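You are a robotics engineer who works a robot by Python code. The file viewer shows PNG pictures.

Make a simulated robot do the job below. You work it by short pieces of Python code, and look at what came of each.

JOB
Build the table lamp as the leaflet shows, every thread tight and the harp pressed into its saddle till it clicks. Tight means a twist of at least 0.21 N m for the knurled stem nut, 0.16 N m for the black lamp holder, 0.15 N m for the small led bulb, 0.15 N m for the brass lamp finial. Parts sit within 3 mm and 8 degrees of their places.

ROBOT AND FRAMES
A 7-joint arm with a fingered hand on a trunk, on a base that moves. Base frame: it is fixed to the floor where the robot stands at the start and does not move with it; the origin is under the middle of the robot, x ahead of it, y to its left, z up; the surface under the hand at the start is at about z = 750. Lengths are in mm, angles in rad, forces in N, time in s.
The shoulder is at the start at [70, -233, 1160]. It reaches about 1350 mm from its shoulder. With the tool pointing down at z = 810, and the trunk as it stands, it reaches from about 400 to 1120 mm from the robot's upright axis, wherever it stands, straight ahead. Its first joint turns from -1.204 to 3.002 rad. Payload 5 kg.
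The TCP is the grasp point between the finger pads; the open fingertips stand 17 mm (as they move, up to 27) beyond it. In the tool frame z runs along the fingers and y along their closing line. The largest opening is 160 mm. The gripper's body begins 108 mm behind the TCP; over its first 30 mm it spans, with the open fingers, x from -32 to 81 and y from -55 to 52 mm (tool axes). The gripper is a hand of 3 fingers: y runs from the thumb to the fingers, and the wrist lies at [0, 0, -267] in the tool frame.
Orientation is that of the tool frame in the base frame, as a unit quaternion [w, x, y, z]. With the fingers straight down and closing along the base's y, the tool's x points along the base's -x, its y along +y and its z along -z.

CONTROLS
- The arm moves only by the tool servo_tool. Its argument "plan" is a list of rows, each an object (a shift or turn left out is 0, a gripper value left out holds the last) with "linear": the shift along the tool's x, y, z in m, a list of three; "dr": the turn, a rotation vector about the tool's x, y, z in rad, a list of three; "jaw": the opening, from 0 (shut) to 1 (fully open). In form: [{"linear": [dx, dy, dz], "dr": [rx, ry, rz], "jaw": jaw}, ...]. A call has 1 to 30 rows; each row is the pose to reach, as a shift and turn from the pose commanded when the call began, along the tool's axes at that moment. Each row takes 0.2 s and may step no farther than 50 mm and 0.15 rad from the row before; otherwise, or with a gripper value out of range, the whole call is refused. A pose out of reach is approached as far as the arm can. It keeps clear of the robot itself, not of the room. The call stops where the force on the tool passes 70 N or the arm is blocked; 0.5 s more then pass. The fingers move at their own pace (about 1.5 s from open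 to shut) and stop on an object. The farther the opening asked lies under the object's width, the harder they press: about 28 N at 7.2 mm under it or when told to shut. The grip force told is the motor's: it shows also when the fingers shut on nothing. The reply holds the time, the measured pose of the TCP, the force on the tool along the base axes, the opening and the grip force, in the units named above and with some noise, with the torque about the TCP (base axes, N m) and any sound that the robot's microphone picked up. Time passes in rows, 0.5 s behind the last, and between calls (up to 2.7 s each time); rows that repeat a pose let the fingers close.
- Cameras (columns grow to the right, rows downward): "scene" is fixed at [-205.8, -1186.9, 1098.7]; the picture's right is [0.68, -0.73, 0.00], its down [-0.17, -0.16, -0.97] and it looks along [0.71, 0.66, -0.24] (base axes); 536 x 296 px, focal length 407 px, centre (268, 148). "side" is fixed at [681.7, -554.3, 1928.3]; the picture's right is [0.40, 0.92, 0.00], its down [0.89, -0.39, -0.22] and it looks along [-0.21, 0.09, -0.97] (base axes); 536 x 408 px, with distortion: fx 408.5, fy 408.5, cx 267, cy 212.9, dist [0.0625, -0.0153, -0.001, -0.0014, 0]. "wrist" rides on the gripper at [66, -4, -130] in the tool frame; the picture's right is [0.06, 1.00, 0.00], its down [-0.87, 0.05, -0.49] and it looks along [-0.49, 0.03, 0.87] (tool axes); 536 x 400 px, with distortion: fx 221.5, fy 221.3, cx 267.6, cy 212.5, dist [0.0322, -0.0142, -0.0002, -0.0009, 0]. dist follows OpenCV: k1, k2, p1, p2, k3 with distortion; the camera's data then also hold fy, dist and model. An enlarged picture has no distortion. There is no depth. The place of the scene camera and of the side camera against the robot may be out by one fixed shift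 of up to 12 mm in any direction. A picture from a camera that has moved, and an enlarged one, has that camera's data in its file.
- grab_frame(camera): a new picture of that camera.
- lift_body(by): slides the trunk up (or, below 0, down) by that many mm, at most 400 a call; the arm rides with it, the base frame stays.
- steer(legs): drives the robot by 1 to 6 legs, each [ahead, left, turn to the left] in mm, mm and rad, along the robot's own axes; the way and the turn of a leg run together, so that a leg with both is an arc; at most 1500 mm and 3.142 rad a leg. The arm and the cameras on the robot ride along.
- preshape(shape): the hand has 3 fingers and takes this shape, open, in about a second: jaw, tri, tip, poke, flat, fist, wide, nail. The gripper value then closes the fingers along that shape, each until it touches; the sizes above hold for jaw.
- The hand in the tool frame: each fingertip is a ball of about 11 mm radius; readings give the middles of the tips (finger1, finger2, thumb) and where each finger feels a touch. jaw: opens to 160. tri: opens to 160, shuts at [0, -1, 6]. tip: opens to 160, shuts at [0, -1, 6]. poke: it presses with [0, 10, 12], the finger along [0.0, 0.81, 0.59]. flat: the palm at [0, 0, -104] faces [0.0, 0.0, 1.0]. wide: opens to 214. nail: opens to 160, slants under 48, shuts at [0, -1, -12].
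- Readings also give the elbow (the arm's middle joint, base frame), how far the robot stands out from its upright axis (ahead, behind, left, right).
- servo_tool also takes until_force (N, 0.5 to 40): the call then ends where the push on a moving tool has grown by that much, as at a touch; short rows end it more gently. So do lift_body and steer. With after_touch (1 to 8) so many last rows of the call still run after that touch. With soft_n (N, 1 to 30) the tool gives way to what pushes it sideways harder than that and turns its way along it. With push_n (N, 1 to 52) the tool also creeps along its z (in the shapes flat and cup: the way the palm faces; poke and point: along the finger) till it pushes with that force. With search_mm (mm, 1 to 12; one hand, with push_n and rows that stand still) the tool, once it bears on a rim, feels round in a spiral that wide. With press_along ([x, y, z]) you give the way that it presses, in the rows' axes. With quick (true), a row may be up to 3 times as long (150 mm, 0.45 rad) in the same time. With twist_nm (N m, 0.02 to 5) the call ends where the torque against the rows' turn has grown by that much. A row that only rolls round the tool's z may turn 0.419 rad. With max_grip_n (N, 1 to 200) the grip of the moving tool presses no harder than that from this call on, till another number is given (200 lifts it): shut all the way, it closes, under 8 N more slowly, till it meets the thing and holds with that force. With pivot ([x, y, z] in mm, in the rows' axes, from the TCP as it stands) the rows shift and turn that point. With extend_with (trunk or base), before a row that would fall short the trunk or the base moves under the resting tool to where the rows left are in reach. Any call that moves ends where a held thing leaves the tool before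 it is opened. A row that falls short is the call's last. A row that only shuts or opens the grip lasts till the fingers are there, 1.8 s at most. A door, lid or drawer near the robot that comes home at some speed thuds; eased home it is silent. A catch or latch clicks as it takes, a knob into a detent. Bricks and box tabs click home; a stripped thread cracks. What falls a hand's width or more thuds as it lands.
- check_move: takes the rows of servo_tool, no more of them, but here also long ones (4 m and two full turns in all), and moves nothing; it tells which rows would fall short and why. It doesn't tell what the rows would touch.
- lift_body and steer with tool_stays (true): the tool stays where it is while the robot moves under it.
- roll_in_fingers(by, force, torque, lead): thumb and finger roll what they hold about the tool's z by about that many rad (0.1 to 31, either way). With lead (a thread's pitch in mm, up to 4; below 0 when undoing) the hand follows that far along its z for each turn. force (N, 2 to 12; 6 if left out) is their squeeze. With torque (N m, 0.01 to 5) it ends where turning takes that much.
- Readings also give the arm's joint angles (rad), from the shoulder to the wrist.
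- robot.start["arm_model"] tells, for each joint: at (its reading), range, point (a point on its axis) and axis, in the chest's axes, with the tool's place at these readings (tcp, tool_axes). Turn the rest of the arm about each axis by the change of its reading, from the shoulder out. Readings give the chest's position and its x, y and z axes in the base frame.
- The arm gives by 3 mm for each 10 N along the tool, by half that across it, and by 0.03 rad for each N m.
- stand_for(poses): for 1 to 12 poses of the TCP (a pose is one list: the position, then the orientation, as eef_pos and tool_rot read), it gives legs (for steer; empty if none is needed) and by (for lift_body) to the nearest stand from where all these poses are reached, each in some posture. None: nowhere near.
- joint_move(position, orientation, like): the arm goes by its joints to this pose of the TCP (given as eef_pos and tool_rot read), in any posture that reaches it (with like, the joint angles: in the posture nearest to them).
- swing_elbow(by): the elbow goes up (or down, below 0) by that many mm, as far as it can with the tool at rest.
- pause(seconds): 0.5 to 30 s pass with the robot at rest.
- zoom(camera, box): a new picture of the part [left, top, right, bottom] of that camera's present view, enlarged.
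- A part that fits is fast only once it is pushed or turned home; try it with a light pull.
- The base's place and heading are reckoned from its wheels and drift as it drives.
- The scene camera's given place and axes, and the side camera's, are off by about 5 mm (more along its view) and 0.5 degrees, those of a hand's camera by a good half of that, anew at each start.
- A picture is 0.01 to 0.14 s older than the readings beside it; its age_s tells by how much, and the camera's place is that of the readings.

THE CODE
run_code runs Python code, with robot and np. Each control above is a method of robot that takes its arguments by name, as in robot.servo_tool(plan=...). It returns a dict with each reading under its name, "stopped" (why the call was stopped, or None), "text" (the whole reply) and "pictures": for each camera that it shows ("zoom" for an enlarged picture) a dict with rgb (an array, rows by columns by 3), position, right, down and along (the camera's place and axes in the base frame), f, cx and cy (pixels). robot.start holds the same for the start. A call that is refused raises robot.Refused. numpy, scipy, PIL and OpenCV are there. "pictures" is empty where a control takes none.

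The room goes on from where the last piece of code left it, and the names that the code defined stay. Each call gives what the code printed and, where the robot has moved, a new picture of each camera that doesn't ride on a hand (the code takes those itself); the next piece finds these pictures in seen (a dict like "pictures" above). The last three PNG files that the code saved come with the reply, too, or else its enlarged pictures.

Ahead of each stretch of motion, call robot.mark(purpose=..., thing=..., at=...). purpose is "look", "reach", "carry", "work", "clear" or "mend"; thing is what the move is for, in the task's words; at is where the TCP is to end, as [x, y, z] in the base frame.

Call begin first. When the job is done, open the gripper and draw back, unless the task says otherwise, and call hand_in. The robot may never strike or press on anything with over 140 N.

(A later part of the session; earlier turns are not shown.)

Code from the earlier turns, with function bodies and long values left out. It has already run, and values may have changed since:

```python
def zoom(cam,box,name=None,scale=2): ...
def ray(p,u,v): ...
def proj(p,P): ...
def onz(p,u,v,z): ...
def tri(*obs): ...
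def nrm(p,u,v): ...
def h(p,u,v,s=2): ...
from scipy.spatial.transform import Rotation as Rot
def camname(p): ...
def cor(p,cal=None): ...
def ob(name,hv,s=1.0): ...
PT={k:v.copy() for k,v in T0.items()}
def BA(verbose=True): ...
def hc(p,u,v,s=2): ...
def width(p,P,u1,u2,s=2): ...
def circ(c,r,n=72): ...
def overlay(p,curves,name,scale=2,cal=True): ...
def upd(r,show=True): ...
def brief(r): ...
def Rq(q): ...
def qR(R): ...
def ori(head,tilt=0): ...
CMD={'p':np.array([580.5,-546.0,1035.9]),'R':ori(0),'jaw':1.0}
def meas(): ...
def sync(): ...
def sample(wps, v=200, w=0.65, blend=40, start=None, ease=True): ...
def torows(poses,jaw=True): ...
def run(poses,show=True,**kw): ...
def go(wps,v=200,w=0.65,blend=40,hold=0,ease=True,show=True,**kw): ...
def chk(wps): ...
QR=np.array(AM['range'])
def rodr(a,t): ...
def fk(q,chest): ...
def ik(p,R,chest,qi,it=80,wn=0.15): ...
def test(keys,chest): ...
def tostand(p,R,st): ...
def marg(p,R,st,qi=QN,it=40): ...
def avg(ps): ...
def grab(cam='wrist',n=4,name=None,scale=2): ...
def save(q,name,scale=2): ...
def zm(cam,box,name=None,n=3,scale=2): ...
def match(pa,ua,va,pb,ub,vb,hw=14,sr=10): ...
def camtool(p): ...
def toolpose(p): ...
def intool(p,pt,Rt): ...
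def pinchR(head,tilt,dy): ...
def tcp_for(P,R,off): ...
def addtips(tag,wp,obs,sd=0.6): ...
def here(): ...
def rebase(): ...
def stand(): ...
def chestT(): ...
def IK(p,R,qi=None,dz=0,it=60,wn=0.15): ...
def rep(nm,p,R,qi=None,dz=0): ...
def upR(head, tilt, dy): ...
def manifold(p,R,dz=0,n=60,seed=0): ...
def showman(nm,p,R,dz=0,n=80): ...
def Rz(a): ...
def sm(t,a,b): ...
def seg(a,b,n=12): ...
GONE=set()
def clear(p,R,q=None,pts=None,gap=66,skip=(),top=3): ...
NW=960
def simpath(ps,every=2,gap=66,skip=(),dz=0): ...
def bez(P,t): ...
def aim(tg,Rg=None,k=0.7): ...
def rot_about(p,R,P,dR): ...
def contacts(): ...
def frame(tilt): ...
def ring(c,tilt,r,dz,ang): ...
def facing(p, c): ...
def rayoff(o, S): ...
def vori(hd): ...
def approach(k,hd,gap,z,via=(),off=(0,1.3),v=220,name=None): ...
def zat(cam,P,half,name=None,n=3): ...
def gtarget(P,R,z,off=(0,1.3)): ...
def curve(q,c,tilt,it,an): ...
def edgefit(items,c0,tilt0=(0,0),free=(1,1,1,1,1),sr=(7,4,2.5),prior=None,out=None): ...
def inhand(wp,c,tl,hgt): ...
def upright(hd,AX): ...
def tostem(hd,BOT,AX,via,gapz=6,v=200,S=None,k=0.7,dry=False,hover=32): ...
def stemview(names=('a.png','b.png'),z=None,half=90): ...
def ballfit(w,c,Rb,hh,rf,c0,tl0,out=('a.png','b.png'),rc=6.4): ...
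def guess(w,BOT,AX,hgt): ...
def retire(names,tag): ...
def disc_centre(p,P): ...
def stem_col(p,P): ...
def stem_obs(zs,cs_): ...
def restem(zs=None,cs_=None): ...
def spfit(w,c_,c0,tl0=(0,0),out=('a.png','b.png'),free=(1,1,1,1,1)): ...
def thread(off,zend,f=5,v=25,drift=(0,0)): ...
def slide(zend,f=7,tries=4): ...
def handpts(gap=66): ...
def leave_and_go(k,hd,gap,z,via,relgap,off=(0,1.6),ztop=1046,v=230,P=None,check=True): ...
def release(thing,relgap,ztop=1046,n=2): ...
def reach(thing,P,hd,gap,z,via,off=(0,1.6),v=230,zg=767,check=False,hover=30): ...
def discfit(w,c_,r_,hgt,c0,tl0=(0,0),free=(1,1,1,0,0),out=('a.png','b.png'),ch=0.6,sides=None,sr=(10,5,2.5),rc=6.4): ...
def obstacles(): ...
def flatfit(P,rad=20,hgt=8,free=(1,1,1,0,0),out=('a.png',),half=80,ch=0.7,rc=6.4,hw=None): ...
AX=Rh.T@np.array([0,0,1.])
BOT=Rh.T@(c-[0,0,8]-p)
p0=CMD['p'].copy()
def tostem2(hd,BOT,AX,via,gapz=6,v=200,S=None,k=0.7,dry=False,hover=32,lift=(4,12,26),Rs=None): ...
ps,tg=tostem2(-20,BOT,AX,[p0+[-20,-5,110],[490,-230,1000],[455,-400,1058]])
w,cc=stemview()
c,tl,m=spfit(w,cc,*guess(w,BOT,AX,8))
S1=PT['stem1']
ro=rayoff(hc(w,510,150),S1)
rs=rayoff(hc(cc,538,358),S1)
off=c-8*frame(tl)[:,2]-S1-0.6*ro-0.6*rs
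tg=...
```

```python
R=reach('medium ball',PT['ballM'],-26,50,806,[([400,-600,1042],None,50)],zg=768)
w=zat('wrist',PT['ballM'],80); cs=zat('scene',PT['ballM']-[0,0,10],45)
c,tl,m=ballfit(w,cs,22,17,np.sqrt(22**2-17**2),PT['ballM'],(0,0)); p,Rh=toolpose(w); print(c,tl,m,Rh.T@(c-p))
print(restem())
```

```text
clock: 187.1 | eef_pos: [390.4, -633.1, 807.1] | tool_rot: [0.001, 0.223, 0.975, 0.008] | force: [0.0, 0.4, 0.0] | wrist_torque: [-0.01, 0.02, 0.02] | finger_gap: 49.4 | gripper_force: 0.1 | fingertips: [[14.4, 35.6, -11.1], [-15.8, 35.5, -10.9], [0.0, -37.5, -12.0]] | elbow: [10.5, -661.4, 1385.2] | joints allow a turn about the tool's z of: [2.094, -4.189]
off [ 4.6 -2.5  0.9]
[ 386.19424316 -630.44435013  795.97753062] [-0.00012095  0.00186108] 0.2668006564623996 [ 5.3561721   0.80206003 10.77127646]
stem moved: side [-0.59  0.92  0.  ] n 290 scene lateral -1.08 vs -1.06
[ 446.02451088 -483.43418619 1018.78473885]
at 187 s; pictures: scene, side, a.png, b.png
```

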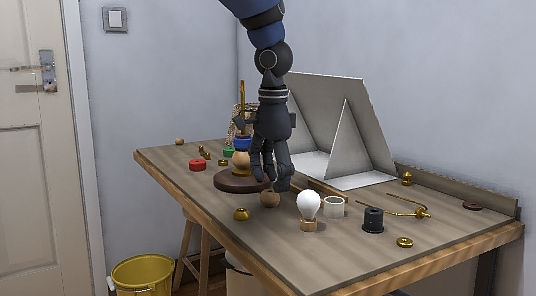

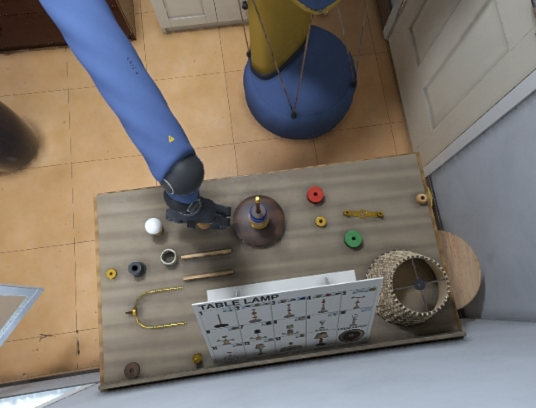

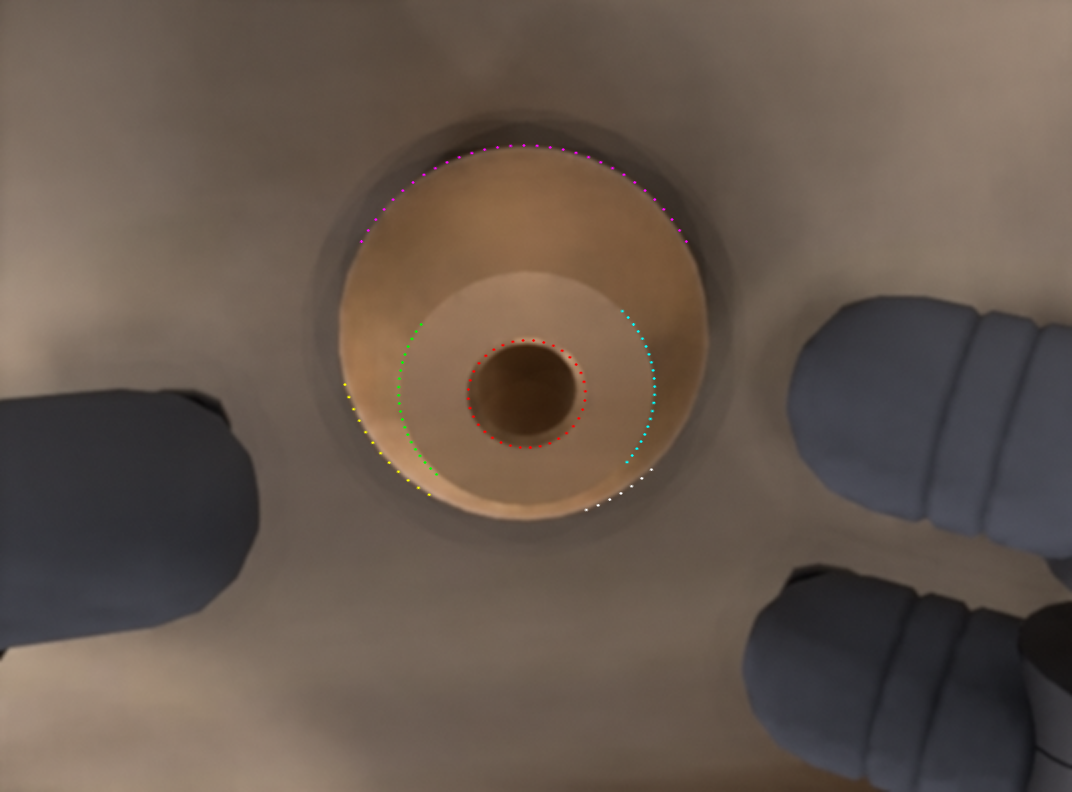

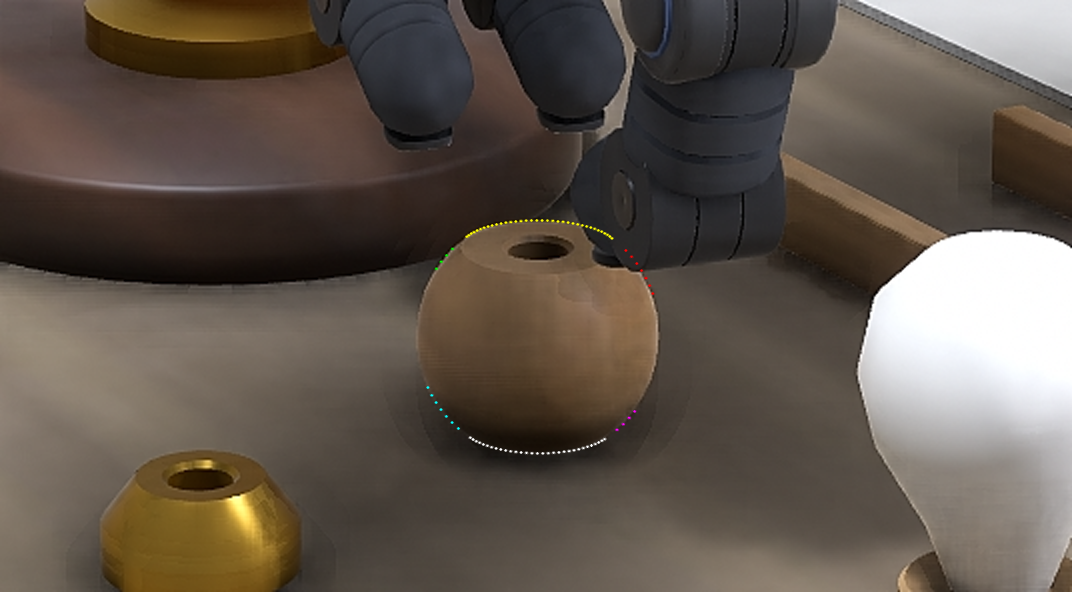

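```python
def down(c,want,k=0.5,gap=None,prof=((0.7,0.25),(1,0.6),(1,0.9),(1,1))):
    p,Rh=here(); des=np.array(c)-Rh@np.array(want); e=p-CMD['p']; tg=des-e*np.array([k,k,0.8]); d=tg-CMD['p']; print('e',e.round(1),'d',d.round(1))
    j=CMD['jaw'] if gap is None else gap/160
    return run([(CMD['p']+d*np.array([a,a,b]),CMD['R'],j) for a,b in prof])
r=down(c,(0,1.0,-29.0))
w=zat('wrist',PT['ballM'],90); cs=zat('scene',PT['ballM']-[0,0,10],45)
c2,tl,m=edgefit([(w,6.4,0,(-180,180)),(w,14,0,(-180,180))],c,free=(1,1,0,0,0),out=('a.png',)); p,Rh=toolpose(w); print(c2,m,Rh.T@(c2-p),Rh.T@(c-p))
```

```text
e [ 4.6 -2.5  0.9] d [ -2.4   1.2 -39.7]
clock: 188.3 | eef_pos: [384.3, -630.3, 767.2] | tool_rot: [0.001, 0.223, 0.975, 0.007] | force: [-1.2, -0.2, 0.6] | wrist_torque: [0.02, 0.01, 0.01] | finger_gap: 49.4 | gripper_force: 0.1 | fingertips: [[14.4, 35.6, -11.1], [-15.8, 35.5, -10.9], [0.0, -37.5, -12.0]] | elbow: [21.8, -667.3, 1369.2] | joints allow a turn about the tool's z of: [2.094, -4.189]
[ 385.61839424 -628.61634567  795.97753062] 0.7017674300167205 [  0.53925612   0.96148631 -29.57629417] [ -0.77254721  -0.43560467 -29.59890196]
at 188 s; pictures: scene, side, a.png
```

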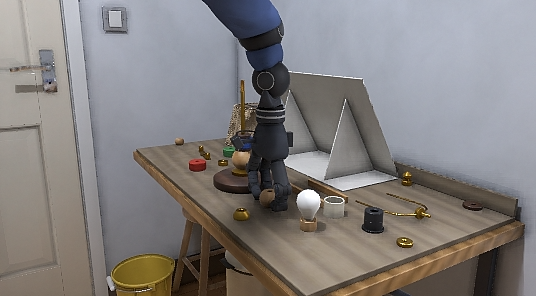

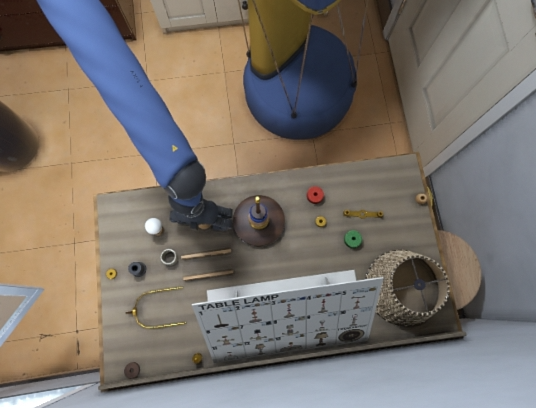

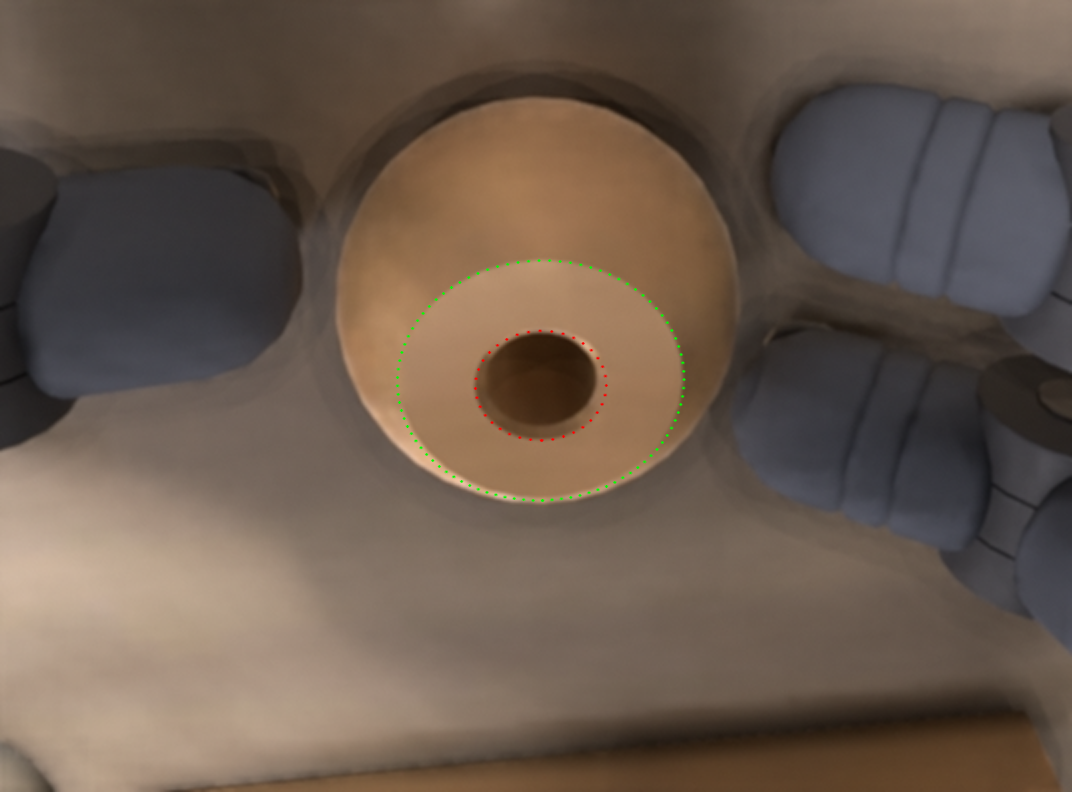

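```python
p0=CMD['p']+[0,0,0.3]
r=run([(p0,CMD['R'],0.0)]*2,max_grip_n=10)
w=zat('wrist',PT['ballM'],90); cs=zat('scene',PT['ballM']-[0,0,10],45)
c,tl,m=ballfit(w,cs,22,17,14,c2,(0,0)); print(c,tl,m,inhand(w,c,tl,34))
```

```text
clock: 189.7 | eef_pos: [384.4, -630.3, 767.3] | tool_rot: [0.001, 0.223, 0.975, 0.008] | force: [-0.1, 0.4, 0.4] | wrist_torque: [-0.03, 0.02, -0.03] | finger_gap: 35.5 | gripper_force: 10.2 | fingertips: [[13.8, 26.7, -11.9], [-15.4, 28.0, -12.4], [0.0, -28.4, -12.5]] | touch: [[10.2, 21.1, -11.9], [-11.4, 21.7, -12.6], [-0.6, -19.0, -13.0]] | elbow: [21.8, -667.3, 1369.2] | joints allow a turn about the tool's z of: [2.094, -4.189]
[ 386.55016308 -628.1547436   795.94308738] [0.00856522 0.00862272] 0.54730586133162 (array([0.3397859 , 1.23781438, 4.58894922]), array([-0.01053463,  0.01122442, -0.99988151]))
at 190 s; pictures: scene, side, a.png, b.png
```

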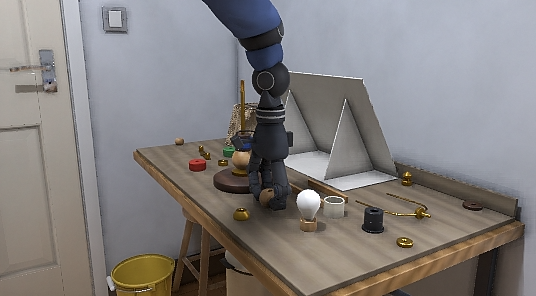

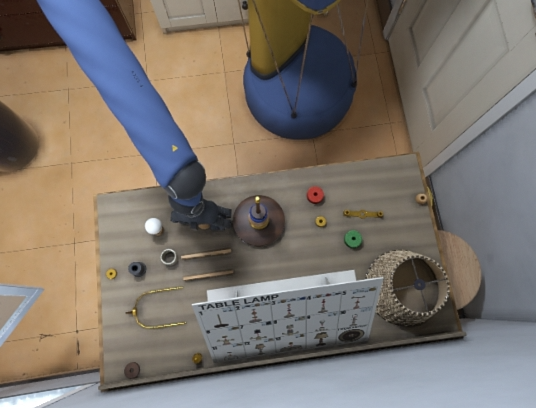

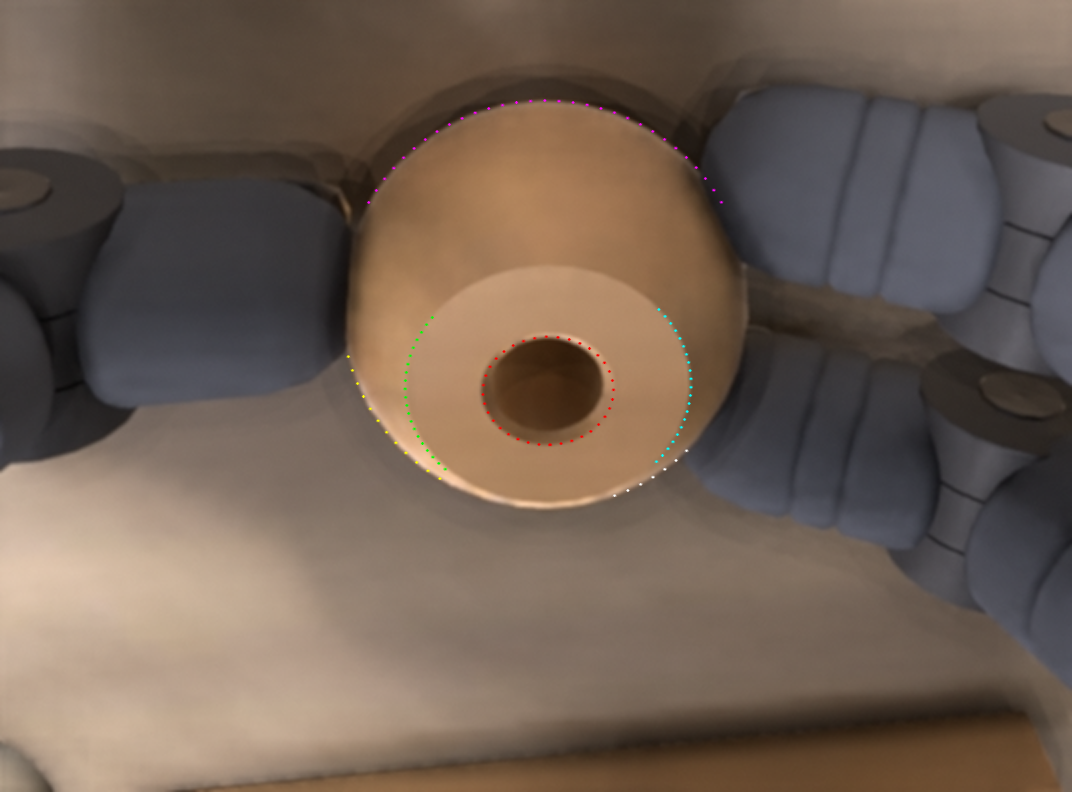

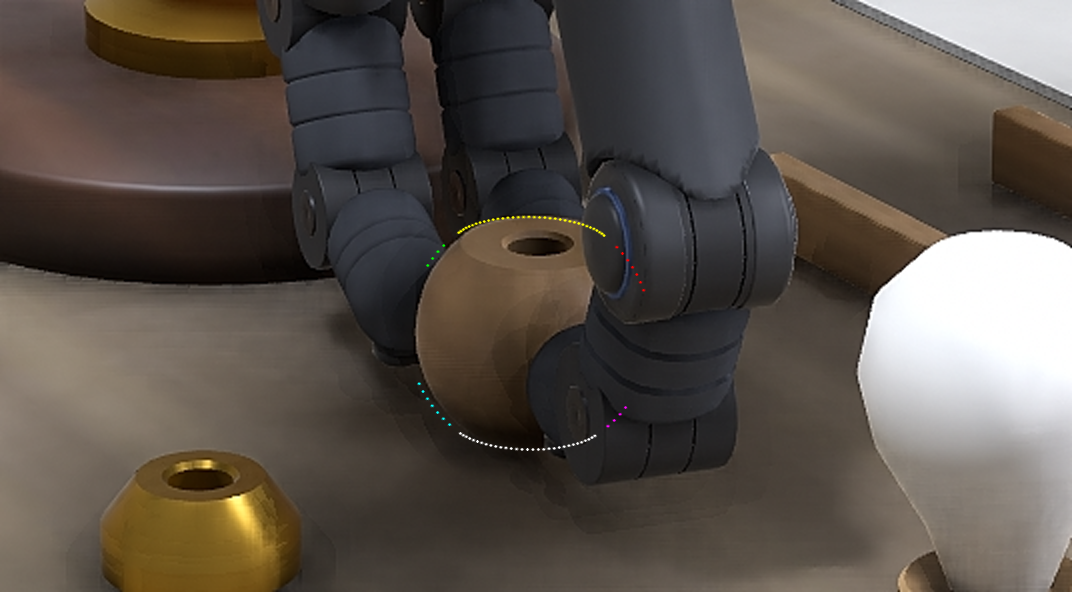

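```python
GONE.add('ballM')
BOT,AX=inhand(w,c,tl,34); p0=CMD['p'].copy()
ps,tg=tostem2(-20,BOT,AX,[p0+[0,0,110],[400,-620,1062]],lift=(5,18))
robot.mark(purpose='carry',thing='medium ball',at=[446,-483,920])
r=run(ps)
w,cc=stemview(z=1035)
c,tl,m=ballfit(w,cc,22,17,14,*guess(w,BOT,AX,34)); print(c,tl,m,inhand(w,c,tl,34),c-34*frame(tl)[:,2]-PT['stem1'])
```

```text
clock: 193.6 | eef_pos: [445.9, -485.8, 1030.5] | tool_rot: [0.008, 0.175, 0.985, 0.003] | force: [0.4, -0.1, 0.0] | wrist_torque: [0.03, -0.05, 0.02] | finger_gap: 35.0 | gripper_force: 10.5 | fingertips: [[13.8, 26.7, -11.9], [-15.4, 28.0, -12.4], [0.0, -28.4, -12.5]] | touch: [[10.4, 21.2, -11.7], [-10.4, 21.5, -13.6], [-1.4, -19.7, -13.5]] | elbow: [24.3, -601.1, 1486.1] | joints allow a turn about the tool's z of: [1.92, -4.189]
[ 449.14263391 -482.68134708 1058.09393908] [ 0.01640952 -0.01844799] 0.5014075214132587 (array([0.23469002, 1.88085512, 4.27649178]), array([-0.00184984, -0.01263719, -0.99991844])) [3.74529106 1.31070605 5.31956292]
at 194 s; pictures: scene, side, a.png, b.png
```

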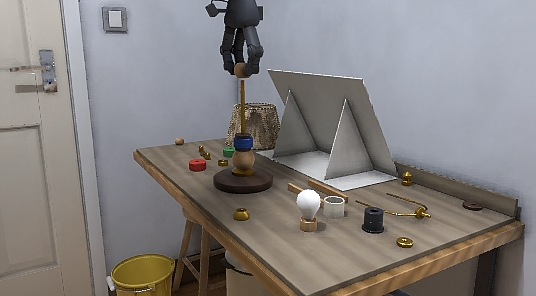

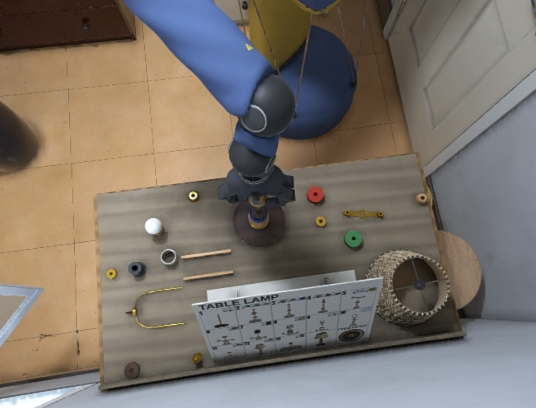

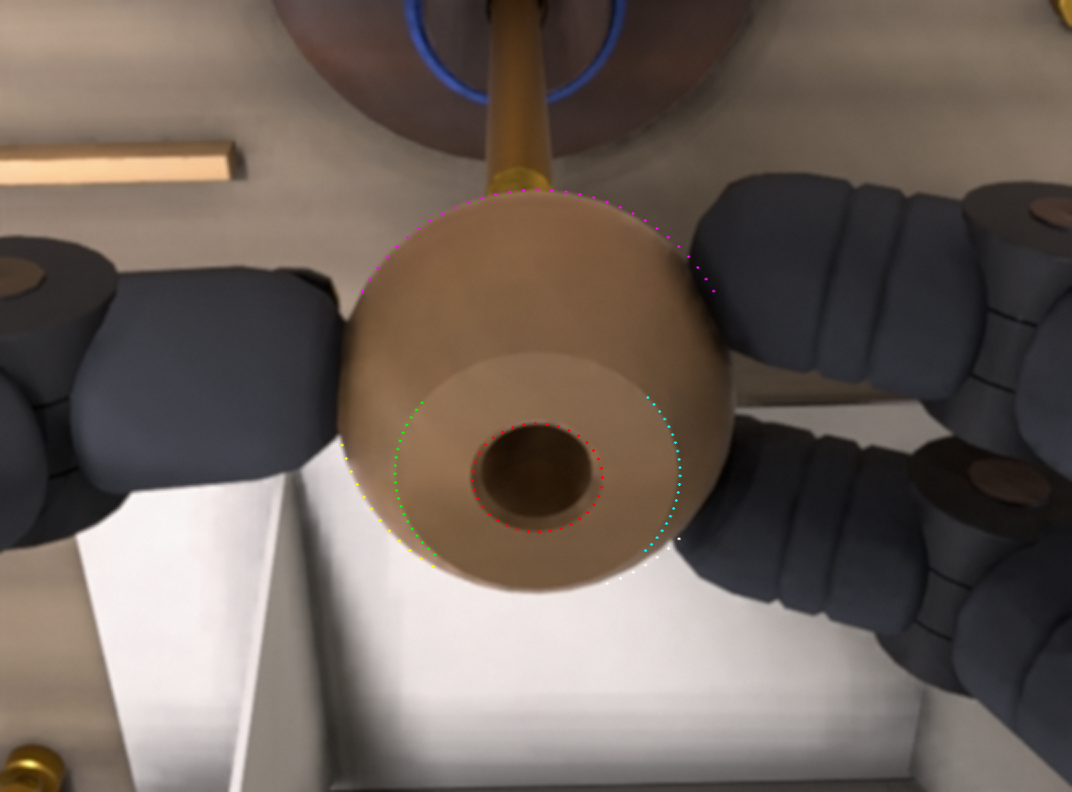

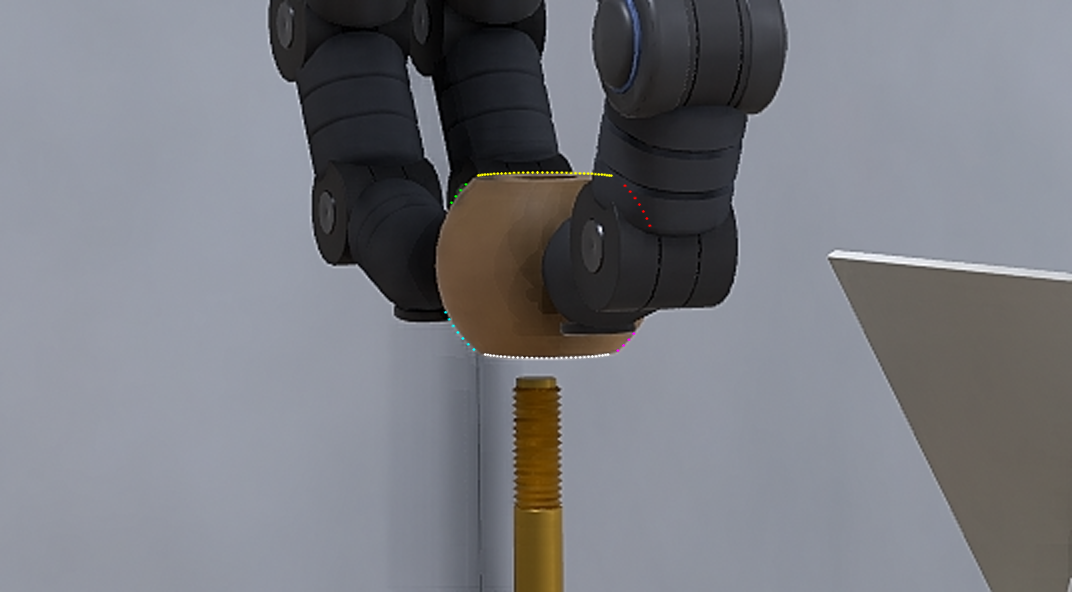

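```python
def nudge(off,dz=0,rot=None,k=0.5):
    p,Rh=here(); e=p-CMD['p']; e[2]=0; off=np.array(off,float); off[2]=0
    d=-off+k*e*(1 if e@off>0 else 0); print('e',e.round(1),'d',d.round(1))
    Rn=CMD['R'] if rot is None else Rot.from_rotvec(rot).as_matrix()@CMD['R']
    tg=CMD['p']+d+[0,0,-dz]
    return run([(tg+[0,0,dz*0.5],Rn,CMD['jaw']),(tg,Rn,CMD['jaw'])])
S1=PT['stem1']; ro=rayoff(hc(w,519,175),S1); rs=rayoff(hc(cc,537,380),S1); print(ro,rs)
off=c-34*frame(tl)[:,2]-S1-0.6*ro-0.6*rs
BOT,AX=inhand(w,c,tl,34)
r=nudge(off,2.5,rot=np.r_[-0.6*tl,0])
w,cc=stemview(z=1035)
c,tl,m=ballfit(w,cc,22,17,14,*guess(w,BOT,AX,34)); print(c,tl,m,inhand(w,c,tl,34),c-34*frame(tl)[:,2]-PT['stem1'])
```

```text
[ 0.08788885  0.31666894 -0.        ] [-0.01092242  0.01015181 -0.        ]
e [3.3 0.1 0. ] d [-2.  -1.1  0. ]
clock: 194.3 | eef_pos: [443.5, -486.7, 1028.0] | tool_rot: [0.003, 0.174, 0.985, -0.002] | force: [-0.2, 0.8, -0.4] | wrist_torque: [-0.01, 0.01, 0.0] | finger_gap: 35.0 | gripper_force: 10.5 | fingertips: [[13.8, 26.7, -11.9], [-15.4, 28.0, -12.4], [0.0, -28.4, -12.5]] | touch: [[9.8, 20.7, -12.4], [-11.1, 21.0, -13.0], [-1.0, -20.9, -13.2]] | elbow: [30.1, -596.7, 1490.1] | joints allow a turn about the tool's z of: [1.92, -4.189]
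[ 446.48296046 -484.65123023 1055.49809981] [ 0.00469051 -0.00313468] 0.28695086062711994 (array([0.00553358, 1.70104616, 4.8960272 ]), array([-0.00467538, -0.00759889, -0.9999602 ])) [ 0.56502812 -1.05756746  2.71390202]
at 194 s; pictures: scene, side, a.png, b.png
```

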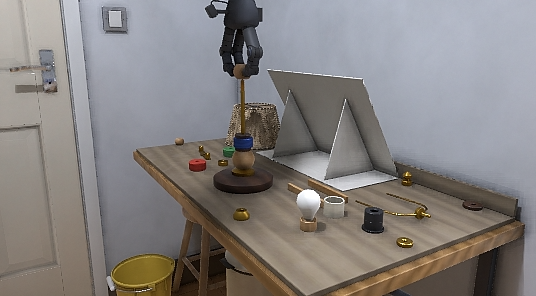

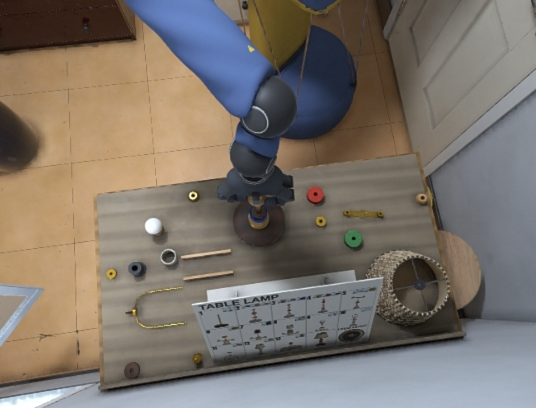

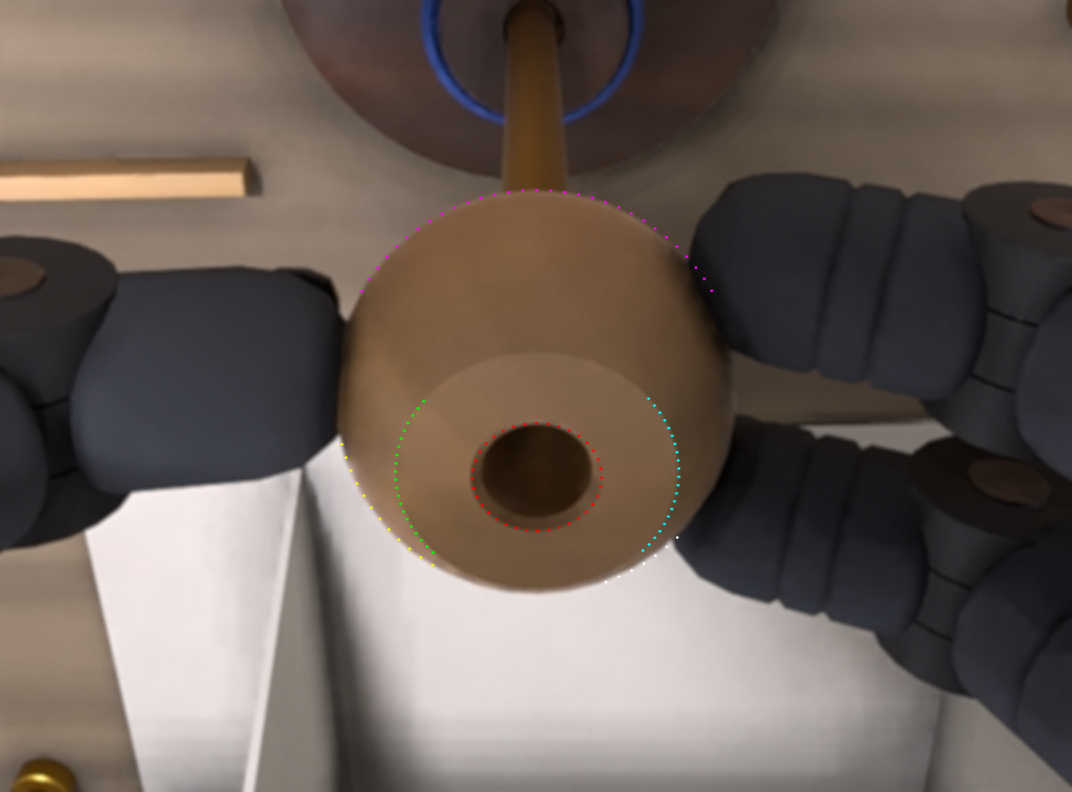

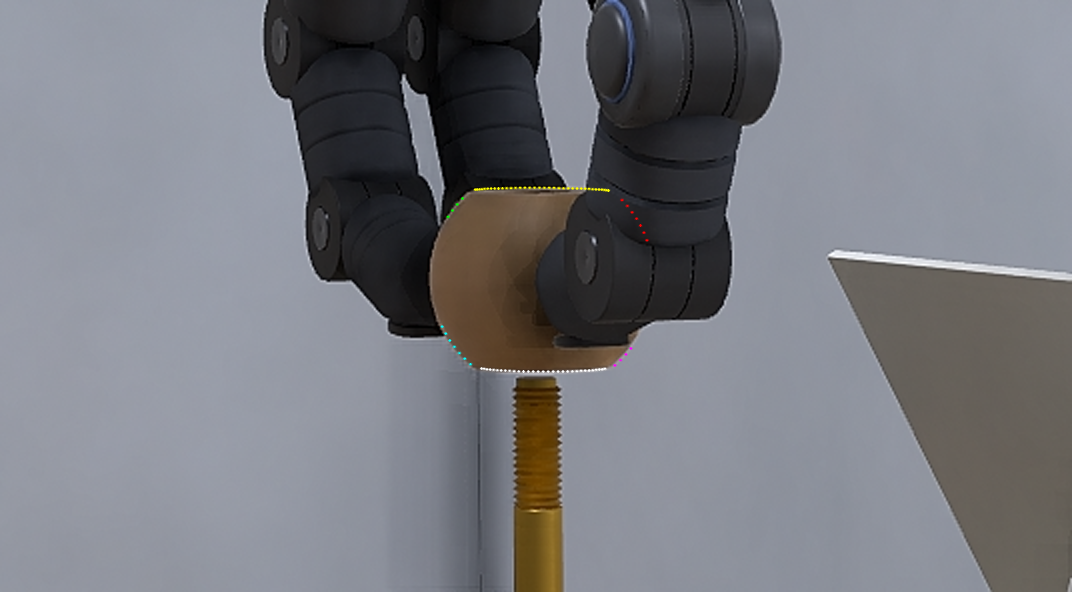

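```python
ro=rayoff(hc(w,535,175),S1); print(ro)
off=c-34*frame(tl)[:,2]-S1-0.6*ro; off[2]=0; print(off)
r=thread(off*0.9,920,f=5)
```

```text
[-0.17415676 -0.64475344  0.        ]
[ 0.66952217 -0.6707154   0.        ]
clock: 199.5 | eef_pos: [445.2, -484.8, 918.9] | tool_rot: [0.003, 0.174, 0.985, -0.002] | force: [-0.3, 0.1, -0.5] | wrist_torque: [-0.03, -0.02, 0.02] | finger_gap: 35.3 | gripper_force: 9.7 | fingertips: [[13.8, 26.7, -11.9], [-15.4, 28.0, -12.4], [0.0, -28.4, -12.5]] | touch: [[10.3, 20.1, -13.0], [-10.6, 20.9, -12.8], [-0.8, -20.1, -13.0]] | elbow: [59.4, -623.3, 1437.5] | joints allow a turn about the tool's z of: [1.92, -4.189]
[ 445.58705781 -484.56488595  918.87951364]
at 200 s; pictures: scene, side
```

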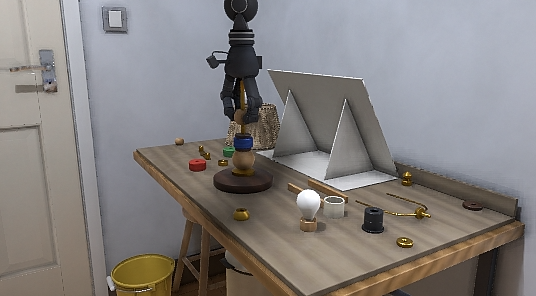

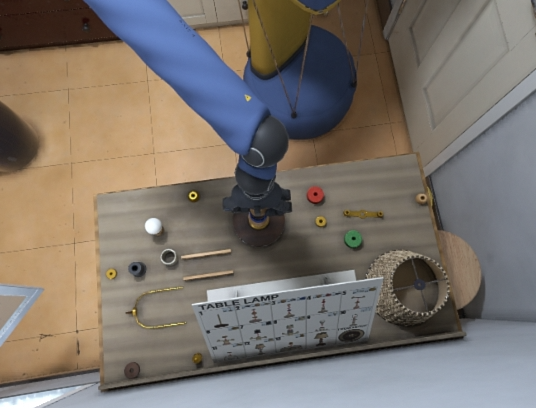

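```python
r=release('medium ball',46)
q=zat('scene',[446,-483,900],70,'a.png')
q=zat('side',PT['sp1'],70,'b.png')
q=zat('scene',PT['sp1'],60,'c.png')
```

```text
clock: 202.3 | eef_pos: [444.2, -485.6, 1041.7] | tool_rot: [0.003, 0.174, 0.985, -0.002] | force: [-0.1, 0.4, -0.1] | wrist_torque: [-0.02, 0.01, 0.02] | finger_gap: 43.5 | gripper_force: 0.1 | fingertips: [[14.9, 33.1, -12.0], [-15.0, 33.3, -12.3], [0.5, -33.2, -13.2]] | elbow: [24.3, -588.4, 1501.2] | joints allow a turn about the tool's z of: [1.92, -4.014]
at 202 s; pictures: scene, side, a.png, b.png, c.png
```

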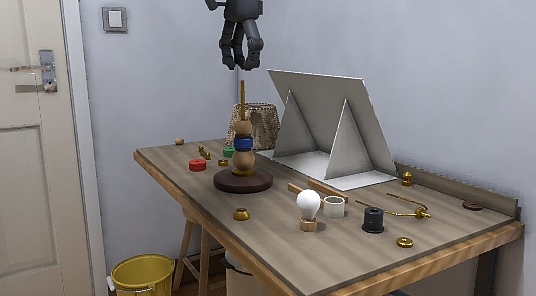

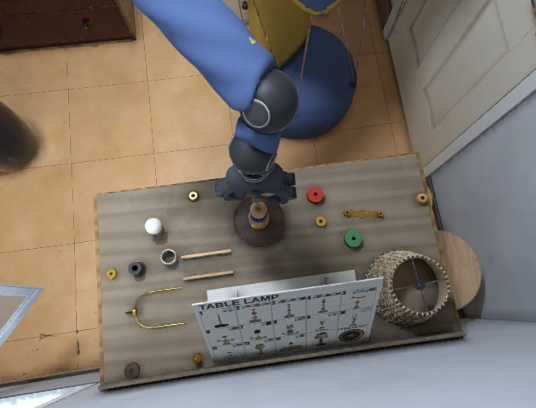

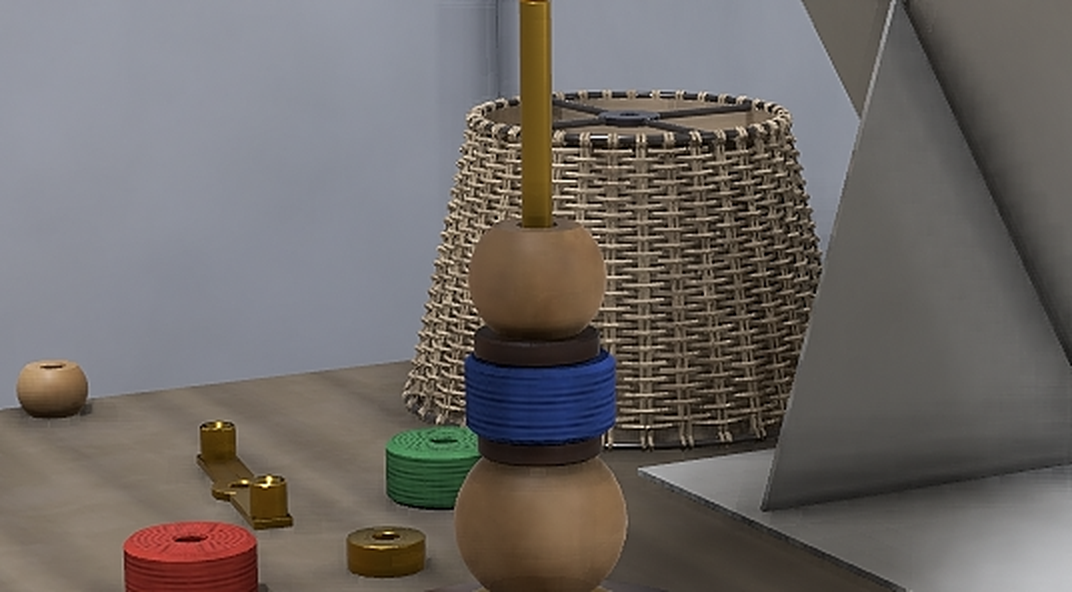

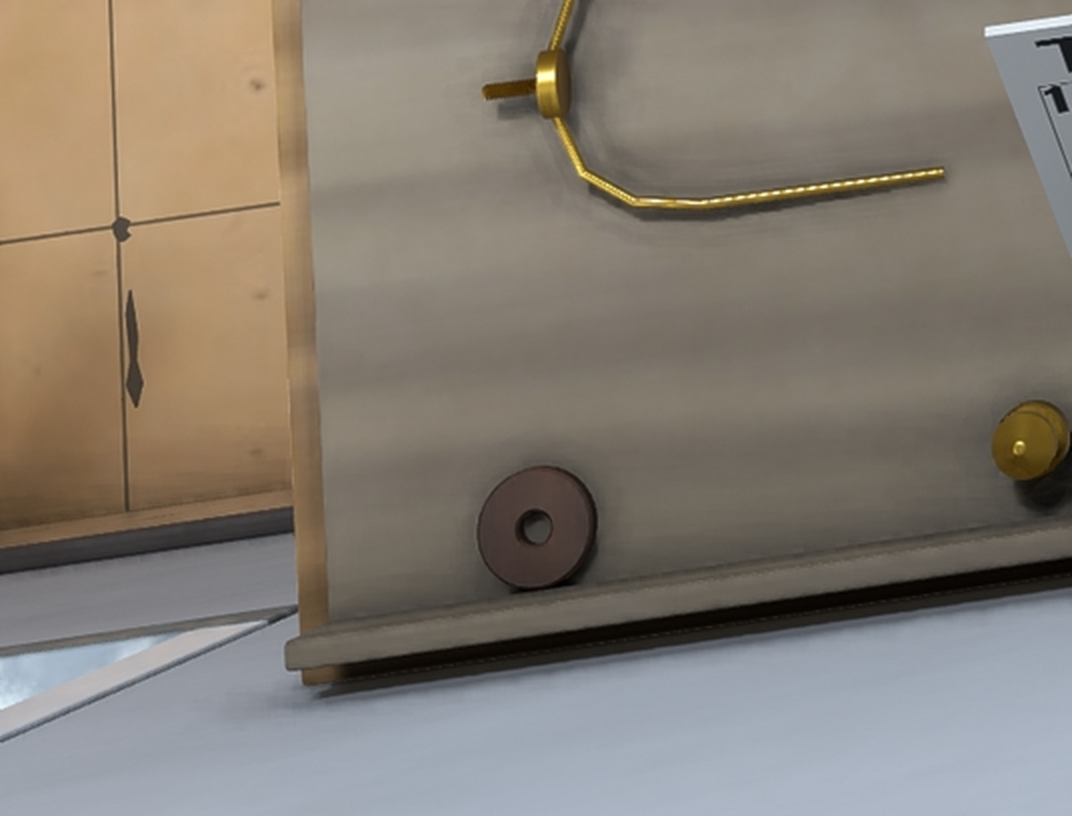

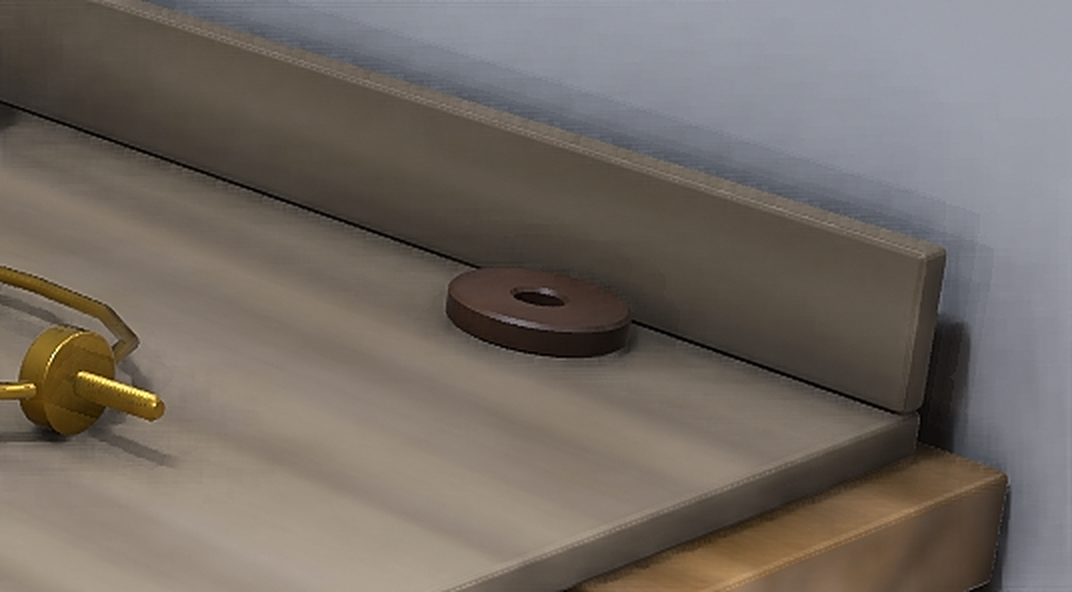

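```python
nv=np.array([0.964,-0.265,0]); lv=np.array([0.265,0.964,0])
qs=zat('side',PT['sp1'],70); qc=zat('scene',PT['sp1'],60)
print('NW',NW,'sp1 n,l',PT['sp1']@nv,PT['sp1']@lv)
for nm,(u,v),z in[('floor',(0,524),0),('floor',(288,490),0),('skirt top front',(0,546),80),('skirt top front',(290,508),80),('skirt back',(0,572),80),('skirt back',(290,535),80),('skirt back100',(290,535),100)]:
    P=onz(*hc(qs,u,v),z); print(nm,P.round(0),(P@nv).round(1))
# rail foot in the scene picture
for u,v in[(0,101),(300,205),(460,261),(660,329),(900,411)]:
    P=onz(*hc(qc,u,v),762.3); print('rail foot',P.round(1),(P@nv).round(1),(P@lv).round(1))
cs,tl,m=edgefit([(qs,6.4,0,(-180,180)),(qs,19.3,0,(-180,180)),(qc,6.4,0,(-180,180)),(qc,20,-7.5,(-70,70)),(qc,19.3,0,(110,250))],PT['sp1'],free=(1,1,1,0,0),out=('a.png','b.png')); print(cs,m,cs@nv)
```

```text
NW 960 sp1 n,l 910.8306022659843 -733.469458854222
floor [  563. -1487.     0.] 937.0
floor [  611. -1329.     0.] 941.4
skirt top front [  579. -1452.    80.] 943.0
skirt top front [  623. -1300.    80.] 945.3
skirt back [  592. -1456.    80.] 956.5
skirt back [  637. -1304.    80.] 959.4
skirt back100 [  637. -1296.   100.] 957.7
rail foot [ 756.9 -782.   762.3] 936.9 -553.3
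rail foot [ 730.7 -876.2  762.3] 936.6 -651.0
rail foot [ 718.  -920.8  762.3] 936.1 -697.4
rail foot [ 704.8 -971.3  762.3] 936.8 -749.5
rail foot [  690.3 -1026.    762.3] 937.3 -806.1
[ 684.03670564 -949.1999237   770.54939488] 0.5175958575578956 910.9493640158918
at 202 s; pictures: a.png, b.png
```

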